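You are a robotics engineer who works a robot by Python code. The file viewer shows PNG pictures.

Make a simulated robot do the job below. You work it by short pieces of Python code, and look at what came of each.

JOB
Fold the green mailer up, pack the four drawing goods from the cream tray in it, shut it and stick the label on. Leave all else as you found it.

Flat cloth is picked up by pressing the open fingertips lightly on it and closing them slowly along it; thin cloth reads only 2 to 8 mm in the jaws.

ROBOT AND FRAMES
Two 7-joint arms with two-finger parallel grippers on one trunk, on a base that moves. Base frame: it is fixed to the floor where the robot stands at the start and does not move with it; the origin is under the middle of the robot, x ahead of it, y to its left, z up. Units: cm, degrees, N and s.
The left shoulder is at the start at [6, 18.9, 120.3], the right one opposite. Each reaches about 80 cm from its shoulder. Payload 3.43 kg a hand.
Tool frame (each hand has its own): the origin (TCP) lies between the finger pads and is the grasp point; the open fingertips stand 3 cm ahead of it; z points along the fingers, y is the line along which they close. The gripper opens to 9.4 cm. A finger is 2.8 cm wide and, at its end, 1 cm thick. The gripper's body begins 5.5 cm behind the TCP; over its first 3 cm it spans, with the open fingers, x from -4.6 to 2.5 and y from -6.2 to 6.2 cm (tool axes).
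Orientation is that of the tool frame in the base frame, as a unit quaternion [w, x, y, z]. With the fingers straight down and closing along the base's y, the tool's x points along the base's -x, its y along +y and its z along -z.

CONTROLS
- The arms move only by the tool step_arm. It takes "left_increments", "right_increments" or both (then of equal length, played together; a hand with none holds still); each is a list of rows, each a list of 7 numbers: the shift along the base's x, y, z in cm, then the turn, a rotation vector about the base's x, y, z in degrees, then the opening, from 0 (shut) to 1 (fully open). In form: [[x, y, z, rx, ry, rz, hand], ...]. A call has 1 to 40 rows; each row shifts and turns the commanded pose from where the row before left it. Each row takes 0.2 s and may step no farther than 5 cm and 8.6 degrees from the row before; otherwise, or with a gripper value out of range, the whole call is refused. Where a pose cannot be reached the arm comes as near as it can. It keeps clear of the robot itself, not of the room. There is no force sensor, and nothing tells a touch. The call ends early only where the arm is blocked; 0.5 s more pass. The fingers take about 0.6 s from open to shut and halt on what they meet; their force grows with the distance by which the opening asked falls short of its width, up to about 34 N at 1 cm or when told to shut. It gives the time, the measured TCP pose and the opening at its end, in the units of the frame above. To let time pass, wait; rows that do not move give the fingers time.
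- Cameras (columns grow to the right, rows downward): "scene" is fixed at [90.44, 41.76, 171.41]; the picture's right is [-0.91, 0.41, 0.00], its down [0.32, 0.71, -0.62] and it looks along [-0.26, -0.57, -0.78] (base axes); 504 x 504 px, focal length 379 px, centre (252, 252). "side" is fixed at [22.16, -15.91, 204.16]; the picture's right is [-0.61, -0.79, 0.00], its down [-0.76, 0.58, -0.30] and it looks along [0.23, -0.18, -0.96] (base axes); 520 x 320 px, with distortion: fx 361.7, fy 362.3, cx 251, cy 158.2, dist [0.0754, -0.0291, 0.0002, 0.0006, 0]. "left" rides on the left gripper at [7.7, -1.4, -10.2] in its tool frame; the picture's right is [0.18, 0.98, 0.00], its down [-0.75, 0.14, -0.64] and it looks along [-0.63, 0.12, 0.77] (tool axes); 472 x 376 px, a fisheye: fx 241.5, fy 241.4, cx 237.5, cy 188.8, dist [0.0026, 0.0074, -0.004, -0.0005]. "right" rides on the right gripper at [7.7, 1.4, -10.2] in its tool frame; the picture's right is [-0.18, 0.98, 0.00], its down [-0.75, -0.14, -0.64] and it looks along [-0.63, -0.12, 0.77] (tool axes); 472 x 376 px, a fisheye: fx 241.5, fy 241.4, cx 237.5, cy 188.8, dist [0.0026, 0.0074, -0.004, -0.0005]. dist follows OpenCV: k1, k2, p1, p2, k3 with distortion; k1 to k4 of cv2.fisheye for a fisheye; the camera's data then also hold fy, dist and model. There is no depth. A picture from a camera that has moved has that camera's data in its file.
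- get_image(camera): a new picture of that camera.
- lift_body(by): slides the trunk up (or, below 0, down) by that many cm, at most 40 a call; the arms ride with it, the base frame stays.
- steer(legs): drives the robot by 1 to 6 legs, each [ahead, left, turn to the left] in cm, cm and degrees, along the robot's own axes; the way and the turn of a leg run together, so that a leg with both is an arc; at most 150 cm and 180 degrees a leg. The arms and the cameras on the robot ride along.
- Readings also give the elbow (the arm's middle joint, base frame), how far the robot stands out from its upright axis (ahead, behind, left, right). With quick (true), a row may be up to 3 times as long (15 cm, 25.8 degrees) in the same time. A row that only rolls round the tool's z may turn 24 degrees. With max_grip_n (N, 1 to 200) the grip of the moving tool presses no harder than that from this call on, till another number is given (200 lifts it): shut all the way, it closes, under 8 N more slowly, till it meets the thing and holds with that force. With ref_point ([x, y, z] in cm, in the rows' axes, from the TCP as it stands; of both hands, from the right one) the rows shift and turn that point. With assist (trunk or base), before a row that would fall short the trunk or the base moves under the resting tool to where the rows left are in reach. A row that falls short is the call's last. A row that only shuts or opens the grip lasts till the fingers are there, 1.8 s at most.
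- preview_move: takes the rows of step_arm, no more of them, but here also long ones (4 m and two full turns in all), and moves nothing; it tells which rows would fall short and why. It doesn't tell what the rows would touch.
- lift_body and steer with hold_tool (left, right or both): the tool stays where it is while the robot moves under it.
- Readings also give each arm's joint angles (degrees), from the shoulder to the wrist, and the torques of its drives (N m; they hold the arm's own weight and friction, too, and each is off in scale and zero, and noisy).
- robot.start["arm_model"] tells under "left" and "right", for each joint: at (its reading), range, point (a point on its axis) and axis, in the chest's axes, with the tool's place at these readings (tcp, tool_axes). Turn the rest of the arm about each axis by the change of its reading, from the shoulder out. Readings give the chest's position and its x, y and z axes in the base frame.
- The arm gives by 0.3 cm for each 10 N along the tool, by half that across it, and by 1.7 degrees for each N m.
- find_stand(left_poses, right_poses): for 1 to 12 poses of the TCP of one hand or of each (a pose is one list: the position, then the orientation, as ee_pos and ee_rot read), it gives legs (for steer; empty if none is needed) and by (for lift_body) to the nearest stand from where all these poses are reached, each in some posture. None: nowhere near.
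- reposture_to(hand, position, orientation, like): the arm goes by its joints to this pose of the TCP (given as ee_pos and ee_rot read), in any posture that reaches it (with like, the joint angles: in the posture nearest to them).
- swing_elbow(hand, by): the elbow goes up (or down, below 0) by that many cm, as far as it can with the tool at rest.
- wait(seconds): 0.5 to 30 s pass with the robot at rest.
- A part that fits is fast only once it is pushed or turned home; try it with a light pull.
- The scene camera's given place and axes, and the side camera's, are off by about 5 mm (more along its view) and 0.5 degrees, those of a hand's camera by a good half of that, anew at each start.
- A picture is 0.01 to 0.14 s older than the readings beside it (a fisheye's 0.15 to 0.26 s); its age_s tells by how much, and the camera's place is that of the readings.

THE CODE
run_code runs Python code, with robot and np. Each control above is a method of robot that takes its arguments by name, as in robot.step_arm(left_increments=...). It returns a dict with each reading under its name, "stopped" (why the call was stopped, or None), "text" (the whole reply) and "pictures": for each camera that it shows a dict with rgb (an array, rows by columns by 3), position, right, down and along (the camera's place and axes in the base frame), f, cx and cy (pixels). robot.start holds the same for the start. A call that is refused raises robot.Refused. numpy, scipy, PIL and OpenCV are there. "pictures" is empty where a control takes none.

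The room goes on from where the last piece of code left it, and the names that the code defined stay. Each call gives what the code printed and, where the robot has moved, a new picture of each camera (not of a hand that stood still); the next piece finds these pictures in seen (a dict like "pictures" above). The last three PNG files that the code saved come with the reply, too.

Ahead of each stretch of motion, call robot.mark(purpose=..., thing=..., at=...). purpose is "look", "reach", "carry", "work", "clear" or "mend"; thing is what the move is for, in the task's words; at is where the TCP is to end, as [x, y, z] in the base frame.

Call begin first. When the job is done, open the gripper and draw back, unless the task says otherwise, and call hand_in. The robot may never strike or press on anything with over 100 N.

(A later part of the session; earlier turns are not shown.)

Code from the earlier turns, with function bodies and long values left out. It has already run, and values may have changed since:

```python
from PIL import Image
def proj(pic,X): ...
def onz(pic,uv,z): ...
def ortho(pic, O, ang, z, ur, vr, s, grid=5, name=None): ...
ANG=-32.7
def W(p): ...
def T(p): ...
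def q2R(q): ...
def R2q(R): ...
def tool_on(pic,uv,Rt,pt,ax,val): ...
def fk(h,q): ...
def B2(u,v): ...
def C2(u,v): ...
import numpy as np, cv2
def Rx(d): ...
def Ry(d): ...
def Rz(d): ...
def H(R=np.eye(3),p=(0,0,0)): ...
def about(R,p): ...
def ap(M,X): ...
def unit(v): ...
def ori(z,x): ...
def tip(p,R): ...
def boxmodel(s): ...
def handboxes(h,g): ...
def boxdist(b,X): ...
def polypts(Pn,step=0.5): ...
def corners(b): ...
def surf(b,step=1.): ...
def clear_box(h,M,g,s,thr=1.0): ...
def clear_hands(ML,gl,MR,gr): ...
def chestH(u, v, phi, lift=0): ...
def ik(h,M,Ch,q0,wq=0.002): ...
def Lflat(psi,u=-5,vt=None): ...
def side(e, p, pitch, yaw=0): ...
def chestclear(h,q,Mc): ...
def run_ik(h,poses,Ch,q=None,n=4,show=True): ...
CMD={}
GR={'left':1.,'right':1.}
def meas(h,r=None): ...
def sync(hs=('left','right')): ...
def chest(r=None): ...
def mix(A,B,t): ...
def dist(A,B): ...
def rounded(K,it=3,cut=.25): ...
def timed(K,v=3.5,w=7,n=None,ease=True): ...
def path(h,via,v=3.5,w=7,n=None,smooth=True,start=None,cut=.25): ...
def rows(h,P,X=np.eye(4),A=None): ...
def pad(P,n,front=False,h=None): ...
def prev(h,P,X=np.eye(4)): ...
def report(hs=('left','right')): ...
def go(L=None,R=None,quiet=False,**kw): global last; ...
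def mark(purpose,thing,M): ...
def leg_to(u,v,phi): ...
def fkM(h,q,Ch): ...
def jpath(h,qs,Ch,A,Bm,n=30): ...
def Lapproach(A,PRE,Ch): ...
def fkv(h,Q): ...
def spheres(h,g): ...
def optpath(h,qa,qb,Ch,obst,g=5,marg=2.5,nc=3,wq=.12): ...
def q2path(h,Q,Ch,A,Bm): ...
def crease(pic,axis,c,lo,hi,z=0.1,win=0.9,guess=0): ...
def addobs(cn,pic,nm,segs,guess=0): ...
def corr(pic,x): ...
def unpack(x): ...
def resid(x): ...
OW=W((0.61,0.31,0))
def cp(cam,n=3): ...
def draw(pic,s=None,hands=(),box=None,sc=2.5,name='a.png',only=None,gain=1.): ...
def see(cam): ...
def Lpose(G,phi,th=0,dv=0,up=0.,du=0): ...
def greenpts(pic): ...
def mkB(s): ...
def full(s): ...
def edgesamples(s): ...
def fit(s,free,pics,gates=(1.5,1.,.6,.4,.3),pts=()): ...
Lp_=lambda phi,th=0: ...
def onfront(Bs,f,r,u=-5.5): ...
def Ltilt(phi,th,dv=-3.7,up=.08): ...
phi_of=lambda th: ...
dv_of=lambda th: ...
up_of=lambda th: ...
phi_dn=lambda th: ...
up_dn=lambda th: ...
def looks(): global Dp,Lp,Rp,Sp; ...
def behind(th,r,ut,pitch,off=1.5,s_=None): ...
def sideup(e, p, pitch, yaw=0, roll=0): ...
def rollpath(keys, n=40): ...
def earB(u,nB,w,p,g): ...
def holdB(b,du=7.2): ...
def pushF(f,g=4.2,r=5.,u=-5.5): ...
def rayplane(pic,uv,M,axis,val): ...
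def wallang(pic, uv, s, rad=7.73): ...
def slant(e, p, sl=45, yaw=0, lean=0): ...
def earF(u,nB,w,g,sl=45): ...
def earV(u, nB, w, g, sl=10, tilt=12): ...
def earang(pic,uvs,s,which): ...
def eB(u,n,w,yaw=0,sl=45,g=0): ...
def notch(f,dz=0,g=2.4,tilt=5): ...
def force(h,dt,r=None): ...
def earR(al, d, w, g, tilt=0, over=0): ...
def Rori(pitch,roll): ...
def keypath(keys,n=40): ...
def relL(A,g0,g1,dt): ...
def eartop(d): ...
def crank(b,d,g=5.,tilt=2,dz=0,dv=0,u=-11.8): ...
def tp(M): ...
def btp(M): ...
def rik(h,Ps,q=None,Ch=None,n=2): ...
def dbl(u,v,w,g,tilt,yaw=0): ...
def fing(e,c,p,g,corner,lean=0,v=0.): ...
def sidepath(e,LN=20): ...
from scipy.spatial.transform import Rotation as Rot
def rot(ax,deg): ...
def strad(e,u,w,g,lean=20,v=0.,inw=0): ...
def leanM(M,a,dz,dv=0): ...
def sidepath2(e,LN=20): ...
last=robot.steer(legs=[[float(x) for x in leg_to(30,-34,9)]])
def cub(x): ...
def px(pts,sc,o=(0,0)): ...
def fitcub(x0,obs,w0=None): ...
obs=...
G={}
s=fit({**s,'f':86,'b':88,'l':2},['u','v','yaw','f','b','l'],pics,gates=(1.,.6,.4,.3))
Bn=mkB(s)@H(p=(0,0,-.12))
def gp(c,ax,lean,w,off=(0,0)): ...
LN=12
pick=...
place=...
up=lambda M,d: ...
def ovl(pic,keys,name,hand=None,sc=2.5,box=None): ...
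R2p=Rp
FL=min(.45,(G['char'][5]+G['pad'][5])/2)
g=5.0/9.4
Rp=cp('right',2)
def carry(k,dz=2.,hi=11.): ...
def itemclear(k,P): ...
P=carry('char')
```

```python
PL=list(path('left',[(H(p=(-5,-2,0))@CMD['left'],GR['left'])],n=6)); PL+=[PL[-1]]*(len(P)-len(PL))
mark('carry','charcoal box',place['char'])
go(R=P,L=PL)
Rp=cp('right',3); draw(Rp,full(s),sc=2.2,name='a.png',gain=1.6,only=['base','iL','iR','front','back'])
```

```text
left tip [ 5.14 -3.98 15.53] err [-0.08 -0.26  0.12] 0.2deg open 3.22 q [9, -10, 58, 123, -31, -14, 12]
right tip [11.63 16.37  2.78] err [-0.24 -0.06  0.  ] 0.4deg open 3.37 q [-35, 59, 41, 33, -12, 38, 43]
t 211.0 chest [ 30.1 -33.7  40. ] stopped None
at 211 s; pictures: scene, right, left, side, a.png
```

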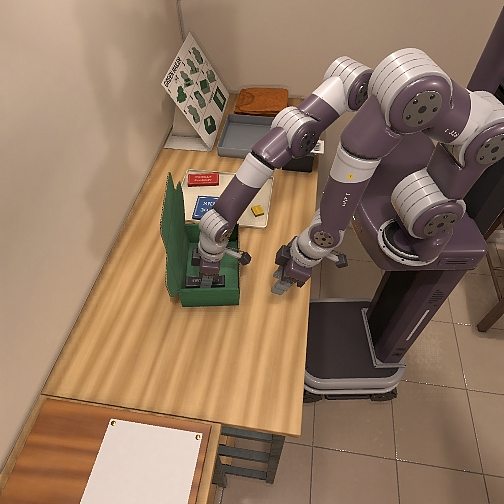

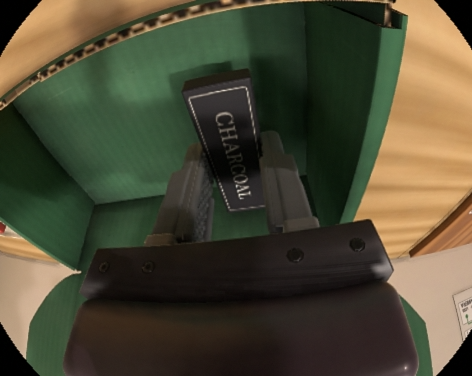

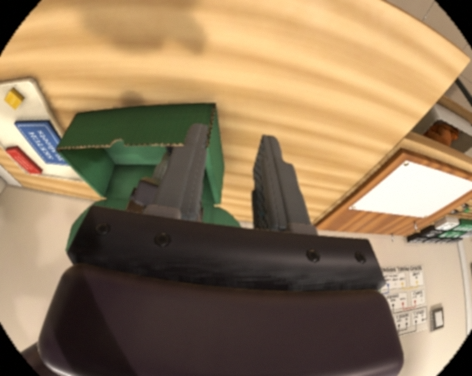

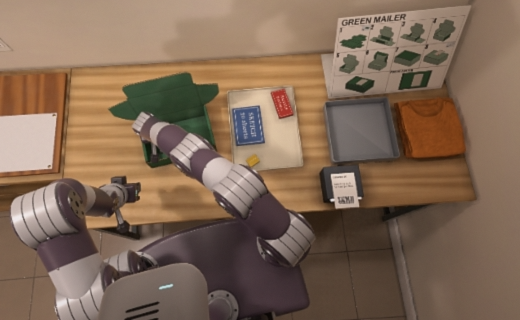

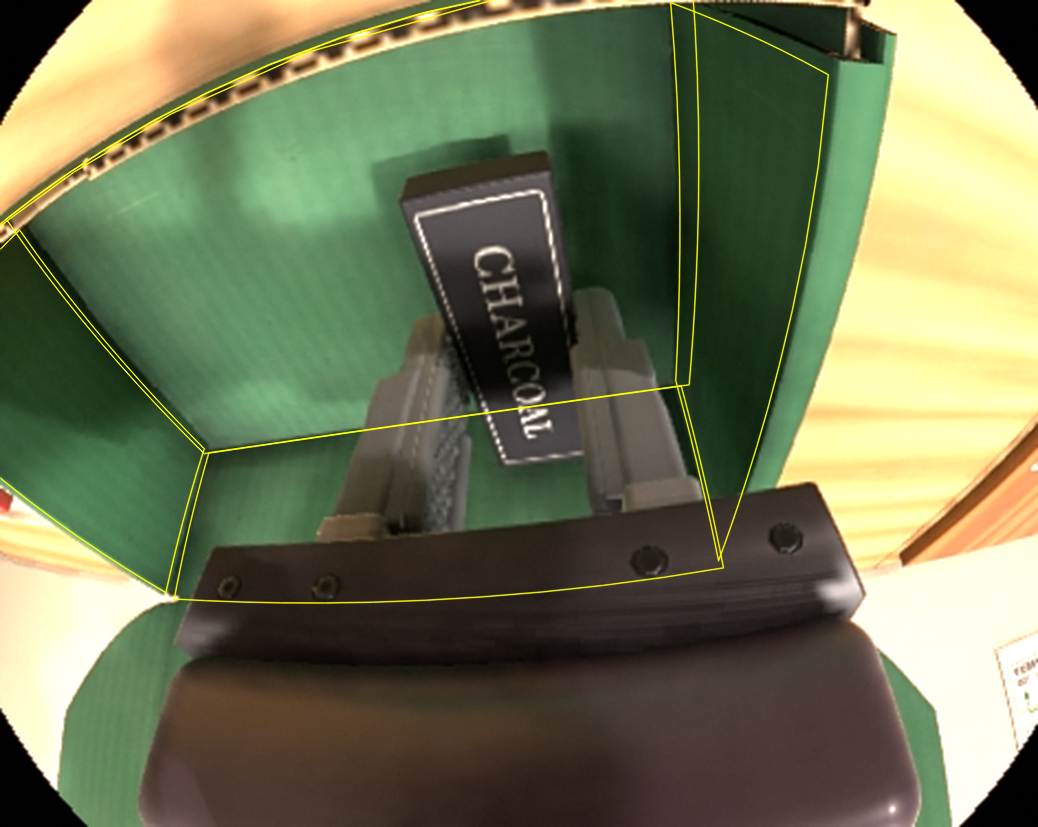

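```python
def setdown(k,gopen):
    g=GR['right']; M=place[k]
    P=list(path('right',[(M,g)],v=.9)); go(R=P+[(M,gopen/9.4)],quiet=True)
def togo(k,nxt,gopen,gn,hi=11.):
    A=CMD['right']; mid=H(p=(0,-2.5,.5))@mix(up(A,hi),up(nxt,hi-2),.5)
    return path('right',[(up(A,hi*.75),gopen/9.4),(mix(up(A,hi),mid,.35),gopen/9.4),(mid,gn/9.4),(up(nxt,6),gn/9.4),(up(nxt,2.6),gn/9.4)],v=4.2,w=7.5,cut=.3)
setdown('char',4.6)
pick['putty']=gp(G['putty'],G['putty'][2]-90,LN,FL+.1)
P=togo('char',pick['putty'],4.6,5.6)
print([c for p in P for c in clear_box('right',p[0],p[1]*9.4,full(s),1.0)])
r=prev('right',P); assert 'every row' in r['text']
mark('reach','putty eraser',pick['putty'])
go(R=P)
Rp=cp('right',3); ovl(Rp,['pad','putty'],'a.png',sc=2.2)
```

```text
[]
right 12 every row is in reach
right tip [43.06  5.74  3.57] err [-0.19  0.01  0.12] 0.3deg open 5.56 q [4, -2, 95, 70, 37, 8, -61]
t 216.6 chest [ 30.2 -33.8  39.8] stopped None
at 217 s; pictures: scene, right, side, a.png
```

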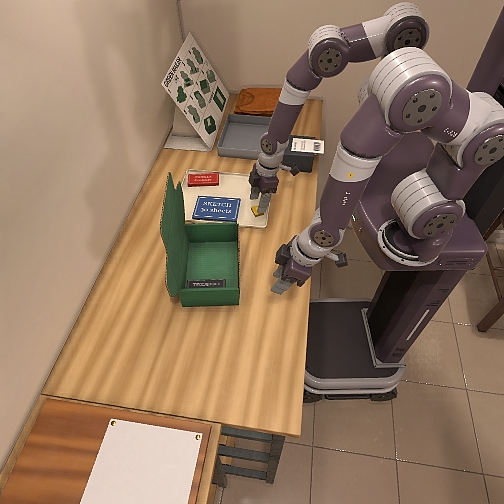

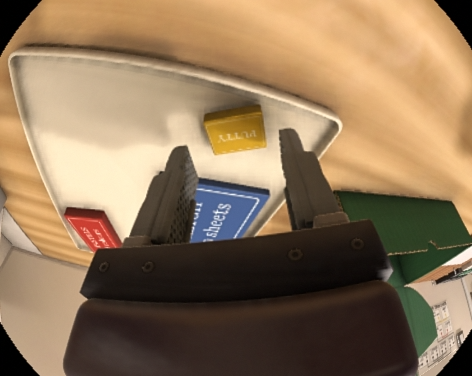

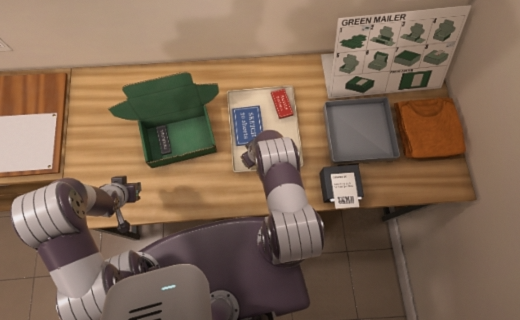

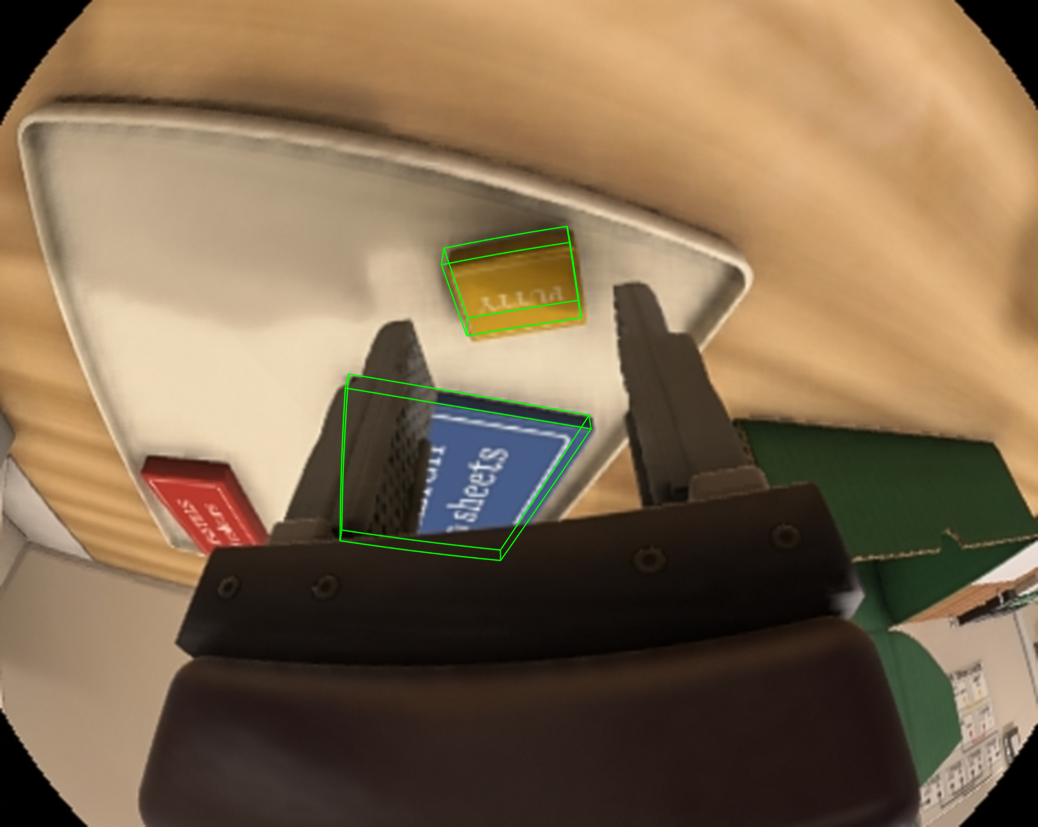

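```python
pick['putty']=gp(G['putty'],G['putty'][2]-90,LN,FL+.1,(-.65,0))
P=[(up(pick['putty'],1.8),5./9.4),(up(pick['putty'],.7),5./9.4),(pick['putty'],5./9.4),(pick['putty'],3.45/9.4)]
go(R=P)
assert 3.7<last['right_opening']<4.4
place['putty']=Bn@gp((-.3,-2.5),-90,LN,.48,(-.65,0))
P=carry('putty',dz=1.5); print(itemclear('putty',P)[-4:]); print([c for p in P for c in clear_box('right',p[0],4,full(s),1.0)])
r=prev('right',P); assert 'every row' in r['text']
mark('carry','putty eraser',place['putty'])
go(R=P)
Rp=cp('right',3); draw(Rp,None,sc=2.2,name='a.png',gain=1.6)
```

```text
right tip [42.82  6.29  0.93] err [-0.12  0.01  0.09] 0.2deg open 3.92 q [3, 5, 96, 63, 45, 7, -68]
t 218.1 chest [ 30.2 -33.7  39.9] stopped None
[[-0.   4.  -5.7 -2.5 10.5]
 [-2.   1.9 -4.2 -1.2  7.7]
 [-2.2  1.6 -4.  -1.   3.9]
 [-2.2  1.6 -4.  -1.   2. ]]
[]
right 12 every row is in reach
right tip [17.83 14.43  2.14] err [ 0.11  0.15 -0.14] 0.3deg open 3.92 q [-32, 75, -12, 94, 155, -15, -126]
t 222.3 chest [ 30.  -33.6  40.3] stopped None
at 222 s; pictures: scene, right, side, a.png
```

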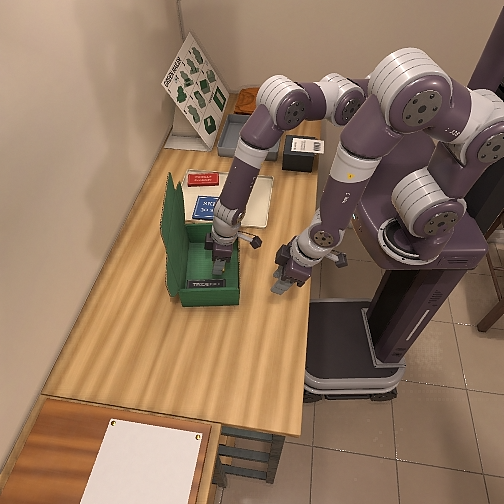

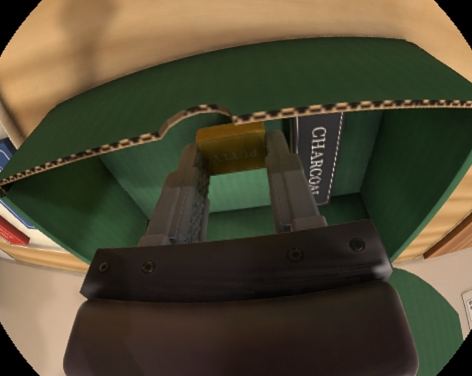

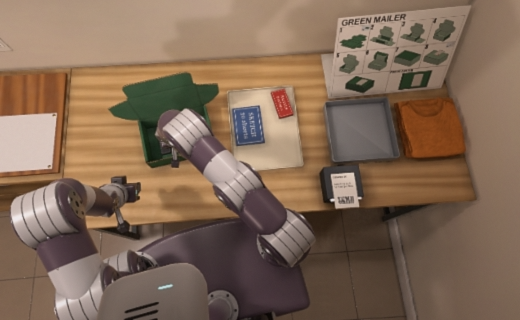

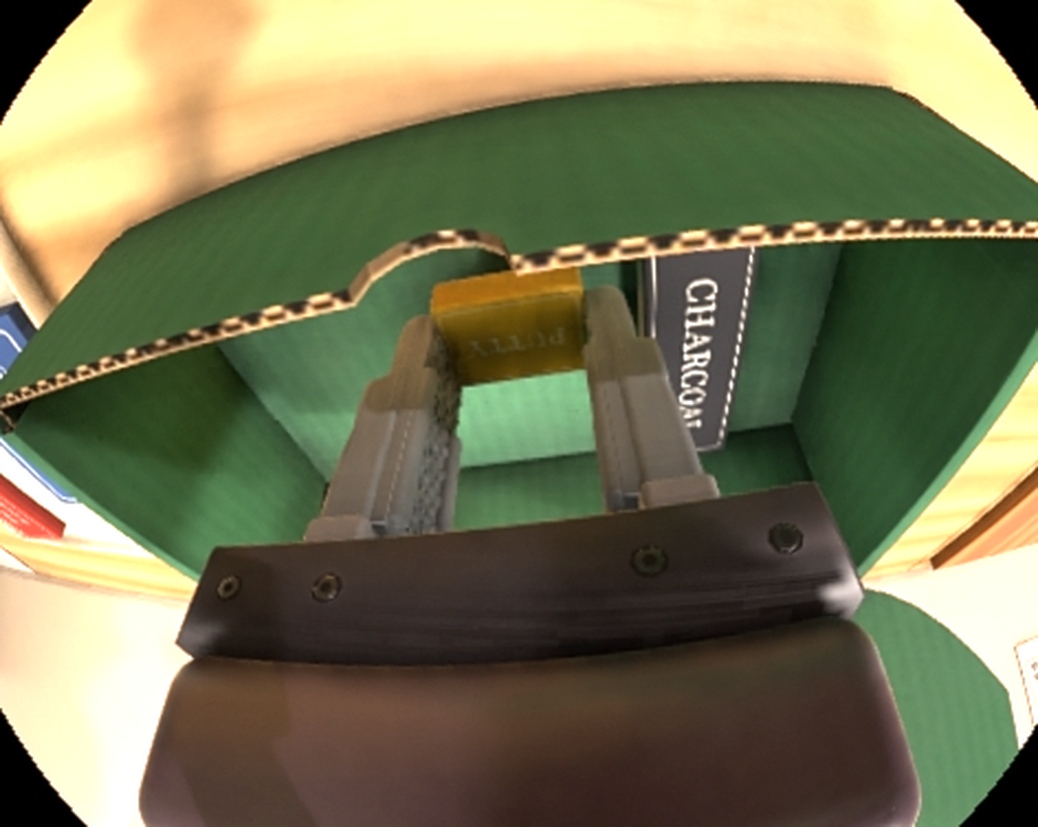

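```python
place['putty']=up(place['putty'],.08)
setdown('putty',4.8)
pick['red']=gp(G['red'],G['red'][2]-180,LN,FL+.1,(-1.2,-.2)); print(tp(pick['red']))
P=togo('putty',pick['red'],4.8,6.4)
print([c for p in P for c in clear_box('right',p[0],p[1]*9.4,full(s),1.0)])
r=prev('right',P); assert 'every row' in r['text']
mark('reach','pastel box',pick['red'])
go(R=P)
Rp=cp('right',3); ovl(Rp,['pad','red'],'a.png',sc=2.5,hand=[('right',pick['red'],6.3)])
```

```text
[55.59 28.09  0.84]
[]
right 14 right hand would fall short: row 6, 7, 8, 9, 10, 11, 12, 13 (row 6: joint 5 at its end (1 is at the shoulder); short by 1.0 cm and 0.0 degrees; another posture of the arm reaches the last pose; with assist the robot looks for a place from which the rows are in reach)
Traceback (most recent call last):
  File "code134", line 6, in <module>
    r=prev('right',P); assert 'every row' in r['text']
                              ^^^^^^^^^^^^^^^^^^^^^^^^
AssertionError
at 223 s; pictures: scene, right, side
```

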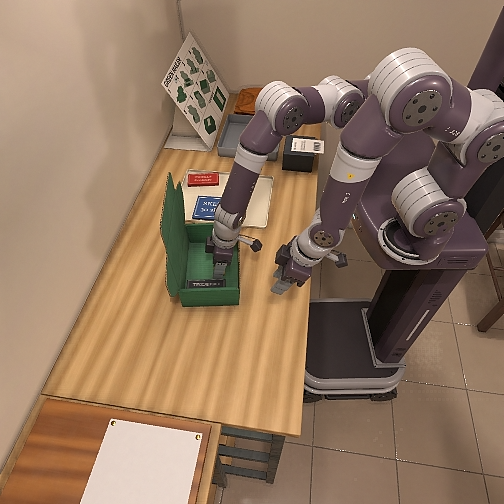

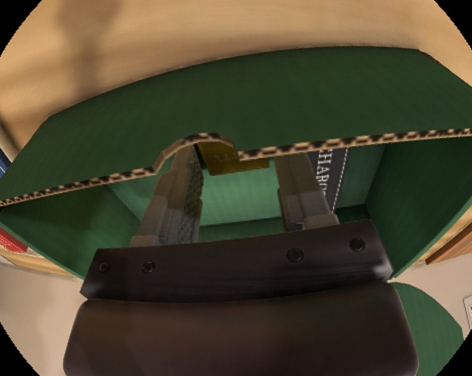

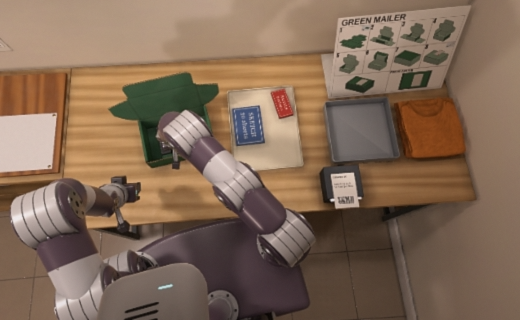

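```python
def jcheck(h,A,Bq,seed,g=5,qa=None,n=11,thr=4):
    qa=ik(h,A,chest(),np.array(last[h+'_joint angles']))[0] if qa is None else qa
    qb,e=ik(h,Bq,chest(),np.array(seed,float)); print(qa.round(),qb.round(),round(e,3))
    o='left' if h=='right' else 'right'
    for t in np.linspace(0,1,n):
        Mx=fkM(h,qa+(qb-qa)*t,chest()); ch=clear_hands(meas(o),last[o+'_opening'],Mx,g) if h=='right' else clear_hands(Mx,g,meas(o),last[o+'_opening'])
        print(round(t,1),tp(Mx),Mx[:3,0].round(1),Mx[:3,2].round(1),sorted(clear_box(h,Mx,g,full(s),thr),key=lambda c:c[2])[:2],ch)
    return qb
def quatW(M):
    Rw=Rz(ANG)@M[:3,:3]; q=Rot.from_matrix(Rw).as_quat(); return [float(x) for x in W(M[:3,3])],[float(q[3]),float(q[0]),float(q[1]),float(q[2])]
print(quatW(meas('right')),last['right_ee_pos'],last['right_ee_rot'])
def repo(h,M,q):
    global last
    p,o=quatW(M); last=robot.reposture_to(hand=h,position=p,orientation=o,like=[float(x) for x in q]); CMD[h]=M.copy(); report((h,)); 
    if last['stopped']: sync(); raise RuntimeError(last['stopped'])
A=H(p=(3,-1,11.5))@CMD['right']
qb=jcheck('right',A,up(pick['red'],7),[19,55,28,58,9,26,-29])
```

```text
([71.68, -22.649999999999995, 83.78], [0.0877015022546133, -0.5516707399886966, 0.8275061099830451, 0.05658161435781502]) [71.68, -22.65, 83.78] [0.102, 0.195, 0.975, -0.022]
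[ -29.   58.  -13.  108.  161.  -18. -134.] [ 19.  53.  27.  59.   9.  29. -28.] 0.0
0.0 [20.72 13.27 12.35] [ 0.2 -1.  -0.2] [-0.   0.2 -1. ] [] 9.5
0.1 [22.49 18.97 12.75] [ 0.2 -0.9 -0.3] [-0.1  0.3 -0.9] [] 13.3
0.2 [24.29 23.8  13.28] [ 0.1 -0.9 -0.4] [-0.1  0.4 -0.9] [('f+', 'lid', 0.3), ('f-', 'lid', 0.3)] 17.4
0.3 [26.23 27.64 13.72] [ 0.1 -0.9 -0.5] [-0.1  0.5 -0.9] [('motor', 'tuck', -1.0), ('F+', 'lid', -0.7)] 21.6
0.4 [28.47 30.44 13.88] [ 0.1 -0.8 -0.5] [-0.2  0.5 -0.8] [('body', 'tuck', -1.4), ('body', 'lid', -1.1)] 25.5
0.5 [31.14 32.21 13.65] [ 0.1 -0.8 -0.5] [-0.2  0.5 -0.8] [('body', 'wR', -0.6), ('F+', 'wR', -0.2)] 29.2
0.6 [34.41 33.01 12.96] [ 0.2 -0.8 -0.5] [-0.3  0.5 -0.8] [('body', 'wR', -0.1), ('F+', 'wR', 0.0)] 32.8
0.7 [38.42 32.9  11.86] [ 0.2 -0.9 -0.5] [-0.2  0.4 -0.9] [('body', 'wR', 1.2), ('F+', 'wR', 3.0)] 36.4
0.8 [43.28 31.99 10.49] [ 0.2 -0.9 -0.4] [-0.2  0.4 -0.9] [] 40.1
0.9 [49.02 30.36  9.06] [ 0.2 -0.9 -0.3] [-0.1  0.3 -0.9] [] 43.8
1.0 [55.59 28.09  7.84] [ 0.2 -1.  -0.2] [-0.   0.2 -1. ] [] 47.6
at 223 s; pictures: none, as the robot has not moved
```

```python
RW=np.array([W(e_)-W(np.zeros(3)) for e_ in np.eye(3)]).T
def quatW(M):
    q=Rot.from_matrix(RW@M[:3,:3]).as_quat(); return [float(x) for x in W(M[:3,3])],[float(q[3]),float(q[0]),float(q[1]),float(q[2])]
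print(np.round(quatW(meas('right'))[1],3),last['right_ee_rot'])
A=CMD['right']
for vv,ln in [(8,12),(5,12),(8,20),(10,26),(12,30)]:
    via=[(up(A,8.3),4.8/9.4),(gp((26,12),-80,(12+ln)/2,11.5),4.8/9.4),(gp((40,vv),-80,ln,11),6.4/9.4),(up(pick['red'],6),6.4/9.4),(up(pick['red'],2.6),6.4/9.4)]
    P=path('right',via,v=4.,w=7,cut=.3); print(vv,ln,end=' '); r=prev('right',P)
Am=gp((41,10),-80,12,11.5)
qb=jcheck('right',Am,up(pick['red'],7),[19,55,28,58,9,26,-29])
```

```text
[ 0.102  0.195  0.975 -0.022] [0.102, 0.195, 0.975, -0.022]
8 12 right 16 every row is in reach
5 12 right 16 every row is in reach
8 20 right 16 every row is in reach
10 26 right 15 right hand would fall short: row 14 (row 14: joint 5 at its end (1 is at the shoulder); short by 2.4 cm and 1.0 degrees; another posture of the arm reaches the last pose; with assist the robot looks for a place from which the rows are in reach)
12 30 right 15 right hand would fall short: row 14 (row 14: joint 3, 5 at its end (1 is at the shoulder); short by 1.1 cm and 2.0 degrees; another posture of the arm reaches the last pose; with assist the robot looks for a place from which the rows are in reach)
[  -2.   24.   34.  110.  139.   -0. -137.] [ 19.  53.  27.  59.   9.  29. -28.] 0.0
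0.0 [41.   10.   11.79] [ 0.2 -1.  -0.2] [-0.   0.2 -1. ] [] 26.1
0.1 [40.72 14.04 11.8 ] [ 0.2 -0.9 -0.3] [-0.1  0.3 -1. ] [] 27.6
0.2 [40.53 17.54 11.86] [ 0.2 -0.9 -0.3] [-0.1  0.3 -0.9] [] 29.3
0.3 [40.56 20.45 11.87] [ 0.2 -0.9 -0.4] [-0.2  0.4 -0.9] [] 31.1
0.4 [40.92 22.77 11.75] [ 0.2 -0.9 -0.4] [-0.2  0.4 -0.9] [] 33.1
0.5 [41.73 24.54 11.44] [ 0.2 -0.9 -0.4] [-0.2  0.4 -0.9] [] 35.1
0.6 [43.12 25.84 10.92] [ 0.2 -0.9 -0.4] [-0.3  0.3 -0.9] [] 37.3
0.7 [45.15 26.75 10.2 ] [ 0.2 -0.9 -0.4] [-0.2  0.3 -0.9] [] 39.6
0.8 [47.9  27.37  9.37] [ 0.2 -0.9 -0.3] [-0.2  0.3 -0.9] [] 42.0
0.9 [51.39 27.79  8.53] [ 0.2 -0.9 -0.3] [-0.1  0.2 -1. ] [] 44.7
1.0 [55.59 28.09  7.84] [ 0.2 -1.  -0.2] [-0.   0.2 -1. ] [] 47.6
at 223 s; pictures: scene, side
```

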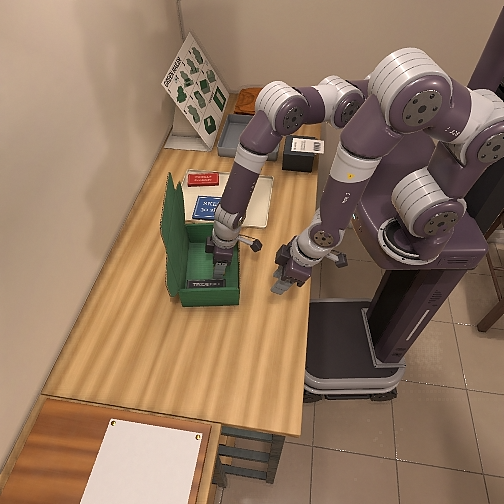

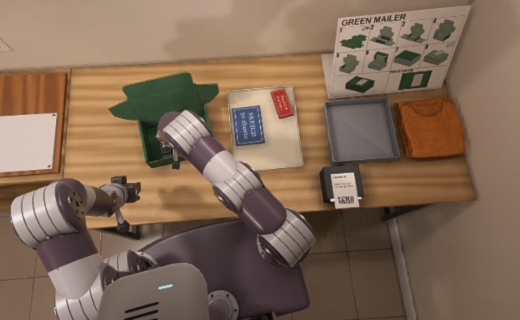

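```python
via=[(up(A,8.3),4.8/9.4),(gp((26,12),-80,12,11.5),4.8/9.4),(gp((40,8),-80,12,11),6.4/9.4),(up(pick['red'],6),6.4/9.4),(up(pick['red'],2.6),6.4/9.4)]
P=path('right',via,v=4.,w=7,cut=.3)
print([c for p in P for c in clear_box('right',p[0],p[1]*9.4,full(s),1.0)])
mark('reach','pastel box',pick['red'])
go(R=P)
Rp=cp('right',3); ovl(Rp,['pad','red'],'a.png',sc=2.5)
```

```text
[]
right tip [55.3  27.99  3.42] err [-0.31 -0.11 -0.03] 0.3deg open 6.31 q [19, 78, -15, 84, 11, 21, -30]
t 228.0 chest [ 30.2 -33.7  40.3] stopped None
at 228 s; pictures: scene, right, side, a.png
```

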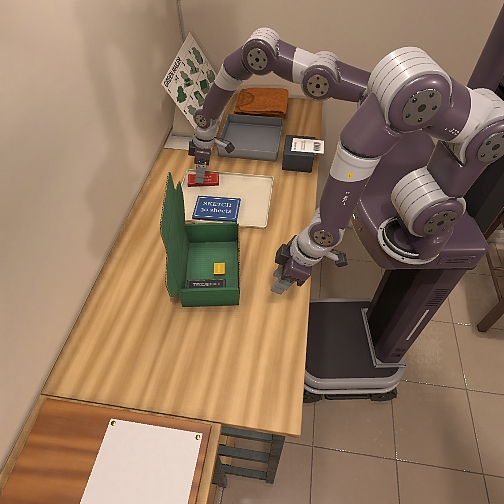

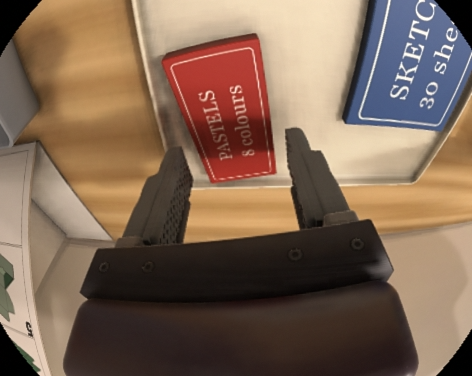

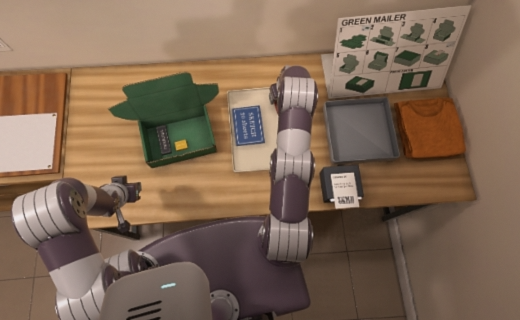

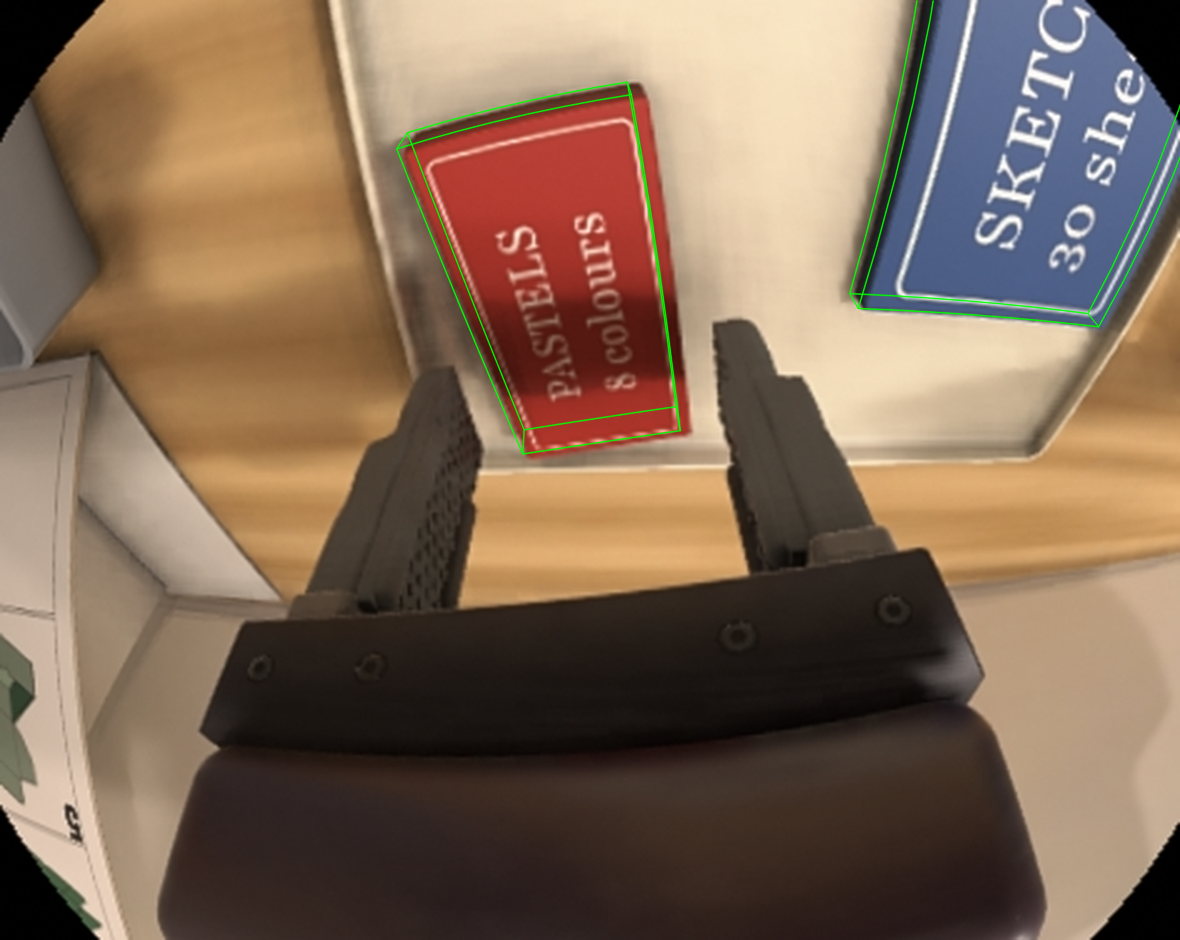

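```python
R3p=Rp
o3=[(R3p,px([(0,641,82),(1,648,97),(1,401,153),(0,410,135),(1,690,433),(1,528,456)],2.5),3)]
G['red']=fitcub(G['red'],[(p,q,w*.4) for p,q,w in obs['red']]+o3)
for q in [(362,130),(385,240),(408,345)]: print(T(onz(R3p,np.array(q)/2.5-.5,OW[2]+1.4)).round(2))
print(tp(meas('right')))
pick['red']=gp(G['red'],G['red'][2]-180,LN,FL+.1,(-1.2,-.1)); 
for k_,b in handboxes('right',6.5).items():
    if k_[0]=='f': c=ap(pick['red'],corners(b)); print(k_,c[c[:,2]<2].round(2)[:,:2].tolist())
print(cub(G['red'])[:4].round(2))
```

```text
[ 55.79  26.95 101.06  10.81   5.46   0.53   1.17] rms 0.63
[60.41 21.6   1.4 ]
[60.42 24.58  1.4 ]
[60.5  28.04  1.4 ]
[55.3  27.99  3.42]
f+ [[52.01, 28.83], [51.03, 28.64], [52.54, 26.14], [51.56, 25.95]]
f- [[59.37, 30.27], [58.39, 30.08], [59.9, 27.58], [58.92, 27.39]]
[[59.51 22.17  0.53]
 [54.15 21.12  0.53]
 [57.44 32.78  0.53]
 [52.08 31.73  0.53]]
at 228 s; pictures: none, as the robot has not moved
```

```python
pick['red']=gp(G['red'],G['red'][2]-180,LN,FL+.12,(-1.2,.15))
g=6.65/9.4
go(R=[(up(pick['red'],1.8),g),(up(pick['red'],.8),g),(up(pick['red'],.2),g),(pick['red'],g),(pick['red'],4.8/9.4)])
assert 5.1<last['right_opening']<5.8
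place['red']=Bn@gp((5.0,1.3),-90,LN,.5,(-1.2,.15))
A=CMD['right']; g=GR['right']
P=path('right',[(up(A,5),g),(gp((47,20),-80,LN,10.5),g),(gp((36,17),-80,LN,11.6),g),(up(place['red'],11),g),(up(place['red'],1.8),g)],v=4.,w=7.5,cut=.3)
print(itemclear('red',P)); print([c for p in P for c in clear_box('right',p[0],5.5,full(s),1.0)])
r=prev('right',P)
```

```text
right tip [55.6  28.12  0.78] err [-0.11 -0.04 -0.08] 0.1deg open 5.44 q [19, 82, -14, 80, 12, 21, -32]
t 229.6 chest [ 30.2 -33.7  40.3] stopped None
[[36.6 42.2 -1.5  9.4  2.4]
 [35.1 40.7 -2.4  8.4  5.5]
 [32.5 38.1 -4.1  6.7  7.5]
 [29.5 35.  -5.9  5.   8.9]
 [26.2 31.7 -7.2  3.6  9.9]
 [22.8 28.2 -8.2  2.6 10.8]
 [19.1 24.5 -8.5  2.3 11.2]
 [15.4 20.8 -8.1  2.7 11.4]
 [11.7 17.2 -7.4  3.4 11.5]
 [ 8.2 13.6 -6.3  4.5 11.5]
 [ 4.8 10.3 -5.1  5.7 10.5]
 [ 2.6  8.  -4.2  6.6  7.8]
 [ 2.3  7.7 -4.1  6.7  4.1]
 [ 2.3  7.7 -4.1  6.7  2.3]]
[]
right 14 every row is in reach
at 230 s; pictures: scene, right, side
```

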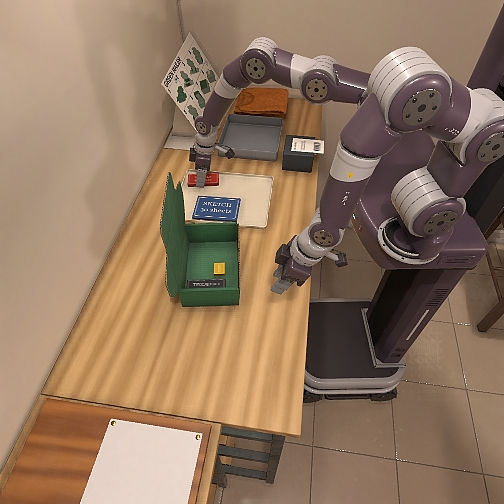

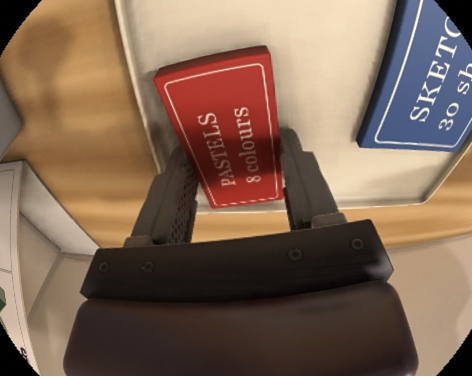

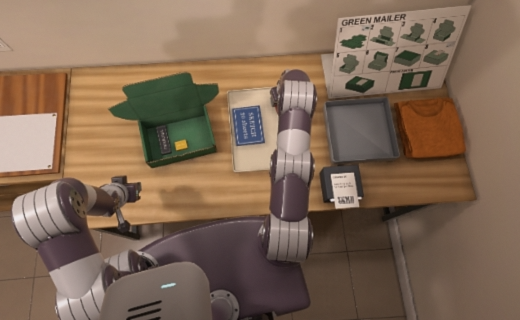

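```python
place['red']=Bn@gp((4.8,1.3),-90,LN,.4,(-1.2,.15))
P=path('right',[(up(A,5),g),(gp((47,20),-80,LN,10.5),g),(gp((36,17),-80,LN,11.6),g),(up(place['red'],11),g),(up(place['red'],1.8),g)],v=4.,w=7.5,cut=.3)
mark('carry','pastel box',place['red'])
go(R=P)
Rp=cp('right',3); R4p=Rp; draw(Rp,None,sc=2.5,name='a.png',gain=1.7); print(btp(meas('right')))
```

```text
right tip [22.2  19.29  2.55] err [ 0.06 -0.19  0.05] 0.3deg open 5.44 q [-24, 74, -7, 87, -17, 16, 39]
t 233.5 chest [ 30.1 -33.6  40.3] stopped None
[4.99 2.31 2.55]
at 234 s; pictures: scene, right, side, a.png
```

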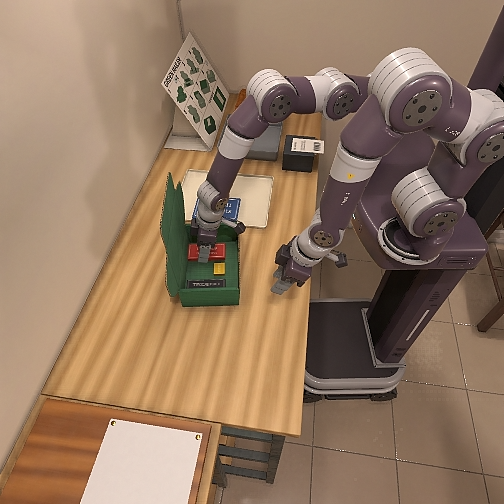

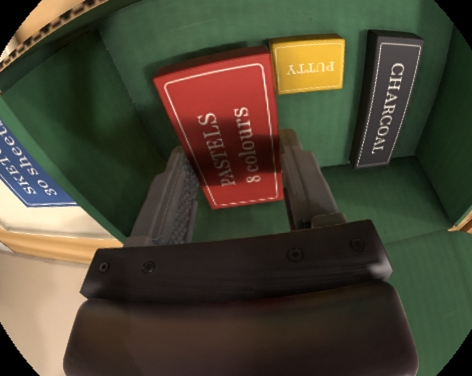

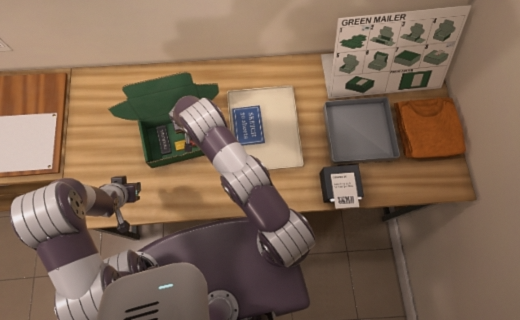

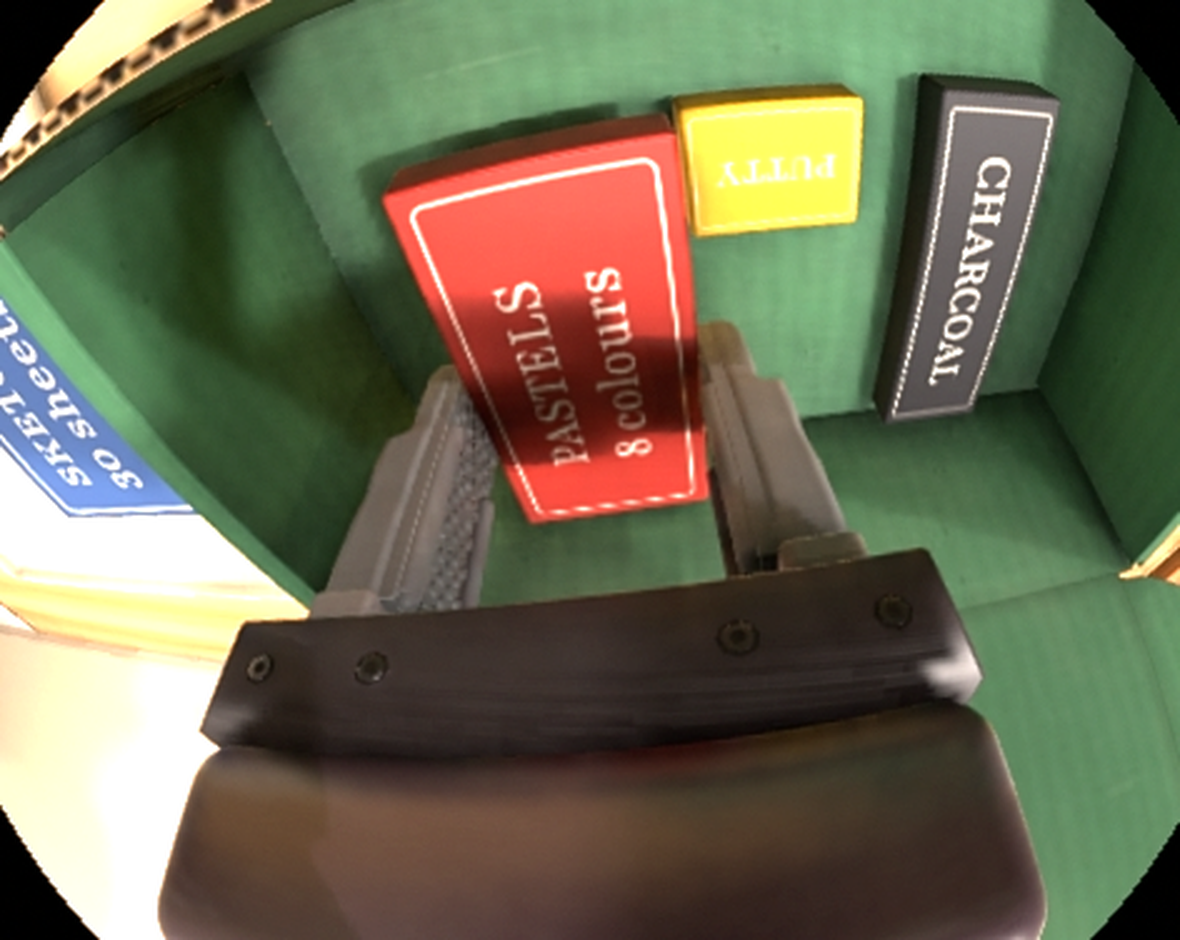

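```python
f_=lambda q,z:rayplane(R4p,np.array(q)/2.5-.5,Bn,2,z).round(2)
print('putty',f_((681,110),1.25),f_((697,237),1.25),f_((862,98),1.25),f_((858,222),1.25))
print('red',f_((667,114),2.3),f_((708,497),3.45),f_((385,198),3.45),f_((533,523),3.45))
print('char',f_((945,90),1.5),f_((1058,100),1.5),f_((973,411),1.5),f_((888,421),1.5))
print('floor corners',f_((1037,390),.3),f_((243,72),.3),f_((1133,62),.3),f_((420,408),.3),f_((820,417),.3))
```

```text
putty [ 1.91 -3.91  1.25] [ 1.86 -0.72  1.25] [-2.06 -3.9   1.25] [-2.14 -0.7   1.25]
red [ 2.3  -4.21  2.3 ] [2.31 6.61 3.45] [ 7.65 -4.17  3.45] [7.66 6.76 3.45]
char [-3.97 -4.2   1.5 ] [-7.26 -4.19  1.5 ] [-7.38  6.69  1.5 ] [-4.05  6.61  1.5 ]
floor corners [-11.25   7.41   0.3 ] [11.02 -7.26  0.3 ] [-10.9  -5.3   0.3] [10.83  4.16  0.3 ] [-2.08  7.36  0.3 ]
at 234 s; pictures: none, as the robot has not moved
```

```python
setdown('red',6.3)
def padM(c,yaw): return H(Rz(yaw),(c[0],c[1],0))
Pd0=padM(G['pad'],G['pad'][2])
def press(Pd,w,g=7.6,a=-5.75): return (Pd@gp((a,0),180,0,w),g/9.4)
A=CMD['right']
P=path('right',[(up(A,8.3),6.3/9.4),(gp((30,15),-84,8,11.8),7./9.4),(gp((38,13.8),-87,3,10.8),7.6/9.4),press(Pd0,6),press(Pd0,2.3)],v=3.8,w=7,cut=.3)
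print([c for p in P for c in clear_box('right',p[0],p[1]*9.4,full(s),1.0)],tp(P[-1]))
r=prev('right',P); assert 'every row' in r['text']
mark('reach','sketch pad',press(Pd0,1.2)[0])
go(R=P)
Rp=cp('right',4); R5p=Rp; ovl(Rp,['pad'],'a.png',sc=2.5)
```

```text
[('f-', 'rR', 0.8), ('f-', 'iR', 0.8)] [42.85 13.66  2.3 ]
right 11 every row is in reach
right tip [42.77 13.42  2.4 ] err [-0.08 -0.24  0.1 ] 0.3deg open 7.53 q [1, 62, 2, 105, -1, 12, 7]
t 238.2 chest [ 30.1 -33.6  40.4] stopped None
at 238 s; pictures: scene, right, side, a.png
```

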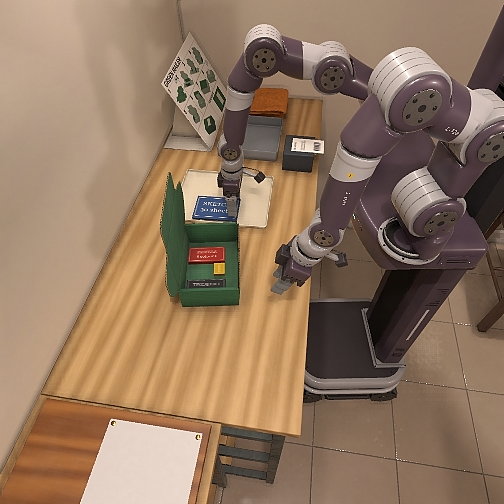

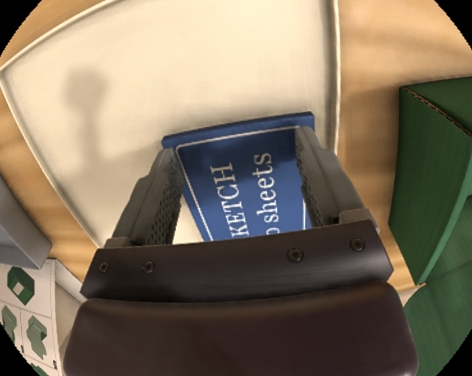

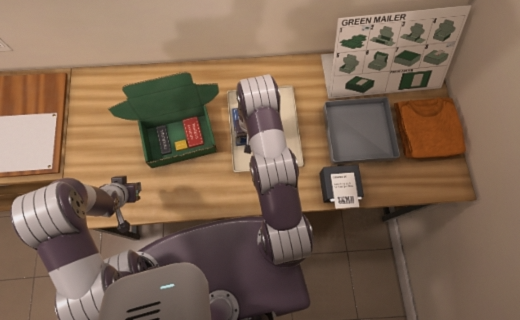

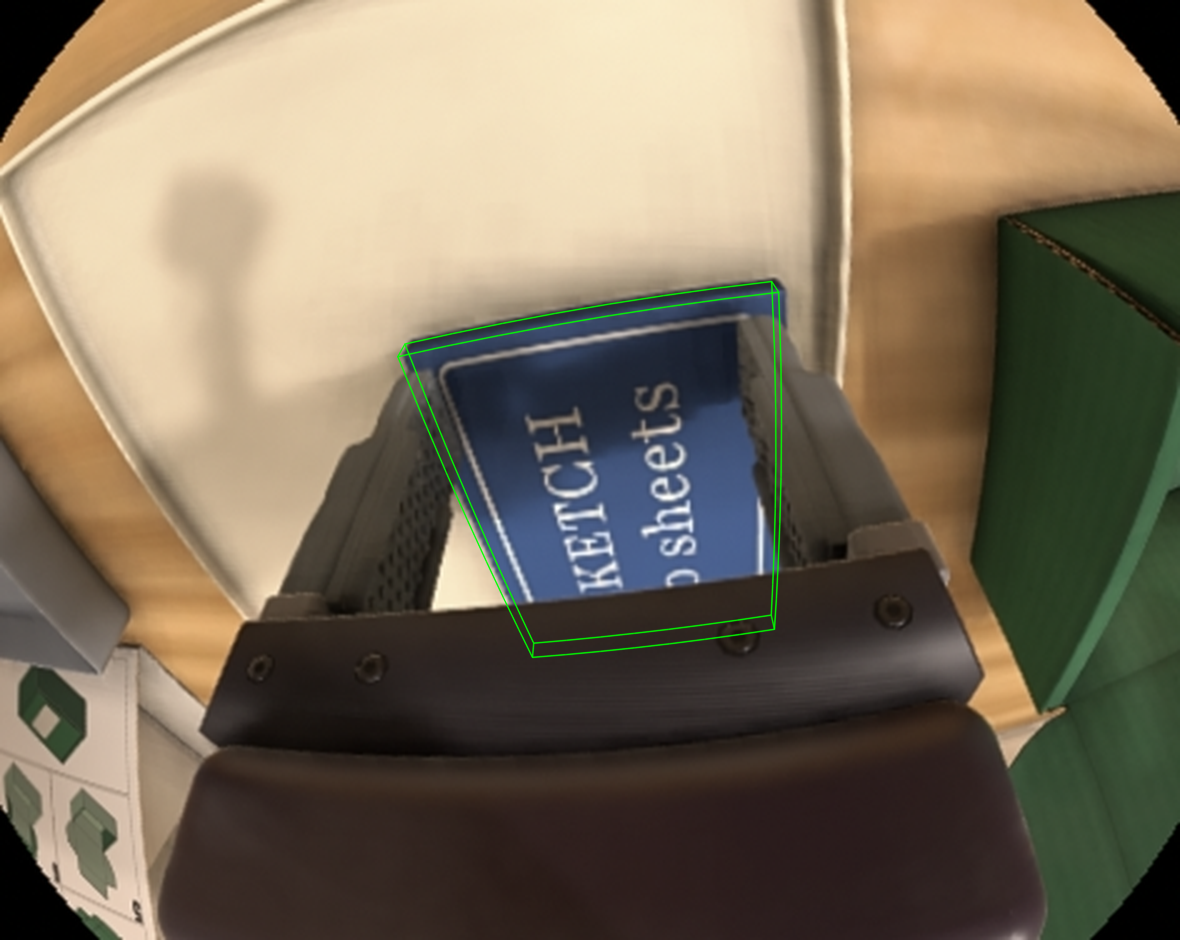

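```python
tq0=np.array(last['right_joint torques'])
go(R=[press(Pd0,1.7,a=-5.65),press(Pd0,1.3,a=-5.65),press(Pd0,1.05,a=-5.65),press(Pd0,.95,a=-5.65)])
print(force('right',np.array(last['right_joint torques'])-tq0),last['right_joint torques'])
def padpose(t,c1=(48.35,10.6),dy=98.1):
    eu=np.sin(min(1,t/.7)*np.pi/2); ev=t*t*(3-2*t); ey=np.interp(t,[0,.08,1],[0,.02,1])
    return padM((G['pad'][0]+(c1[0]-G['pad'][0])*eu,G['pad'][1]+(c1[1]-G['pad'][1])*ev),G['pad'][2]+dy*ey)
cs=np.array([[a*7.4,b*5.2,0] for a in(-1,1) for b in (-1,1)])
for t in np.linspace(0,1,11):
    X=ap(padpose(t),cs); print(round(t,1),X[:,0].min().round(1),X[:,0].max().round(1),X[:,1].min().round(1),tp(press(padpose(t),1,a=-5.65)))
```

```text
right tip [42.69 13.6   1.36] err [-0.16 -0.17  0.41] 0.2deg open 7.51 q [1, 64, 2, 103, 0, 11, 6]
t 239.2 chest [ 30.1 -33.7  40.4] stopped None
[-0.5  0.4 -7.1] [0.48, -13.5, -8.87, -2.56, 0.12, 0.14, -0.02]
0.0 37.2 48.1 11.8 [42.85 13.76  1.  ]
0.1 38.0 49.9 11.3 [44.51 13.54  1.  ]
0.2 38.1 52.2 9.9 [46.72 13.07  1.  ]
0.3 38.2 54.2 8.6 [48.76 12.46  1.  ]
0.4 38.5 55.7 7.3 [50.53 11.81  1.  ]
0.5 38.8 56.8 6.2 [51.97 11.2   1.  ]
0.6 39.2 57.2 5.4 [53.01 10.72  1.  ]
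0.7 39.6 57.1 5.0 [53.61 10.44  1.  ]
0.8 40.1 56.6 5.0 [53.9  10.44  1.  ]
0.9 40.9 55.8 5.6 [54.  10.8  1. ]
1.0 40.2 56.5 4.2 [53.91 11.58  1.  ]
at 239 s; pictures: scene, right, side
```

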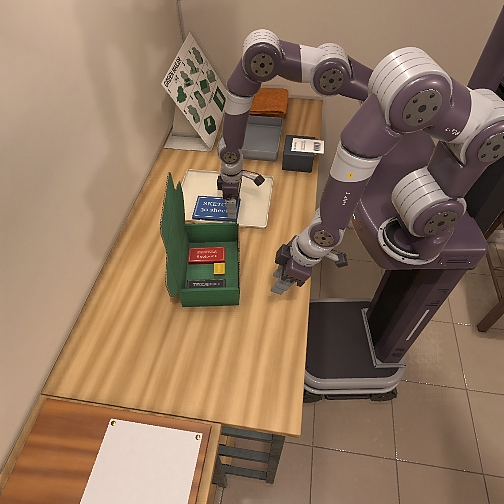

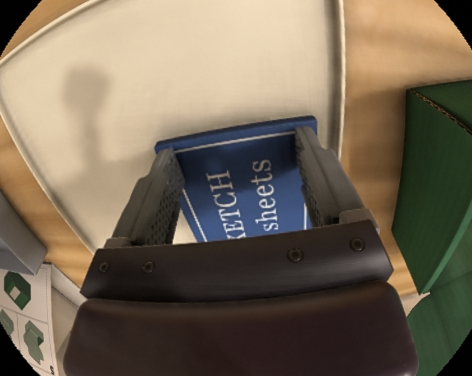

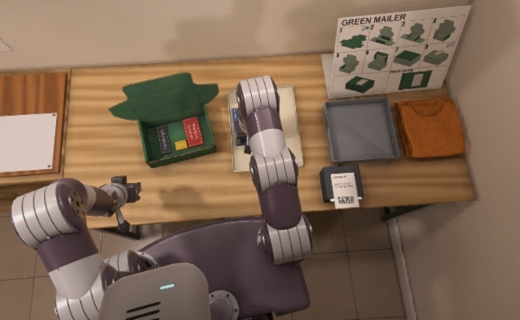

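```python
ts=np.array([.02,.05,.09,.13,.17,.21,.24])
mark('work','sketch pad (turn it crosswise)',press(padpose(1),1,a=-5.65)[0])
go(R=[press(padpose(t),1.0,a=-5.65) for t in ts])
print(force('right',np.array(last['right_joint torques'])-tq0))
def padx(Pd): return [Pd[0,3],Pd[1,3],np.degrees(np.arctan2(Pd[1,0],Pd[0,0])),14.8,10.4,.52,.75]
TRAY=cub([48.35,18.05,90,31.8,24.8,0,1.4])
Rp=cp('right',3); ovl(Rp,[cub(padx(padpose(.24))),TRAY],'a.png',sc=2.5); Sp=cp('scene',3); ovl(Sp,[cub(padx(padpose(.24))),TRAY],'b.png',sc=8,box=(165,160,285,240))
```

```text
right tip [47.54 12.85  1.18] err [-0.02  0.01  0.18] 0.2deg open 7.53 q [8, 62, 3, 105, 0, 9, -20]
t 240.9 chest [ 30.2 -33.6  40.4] stopped None
[ 1.  -0.9 -4.4]
at 241 s; pictures: scene, right, side, a.png, b.png
```

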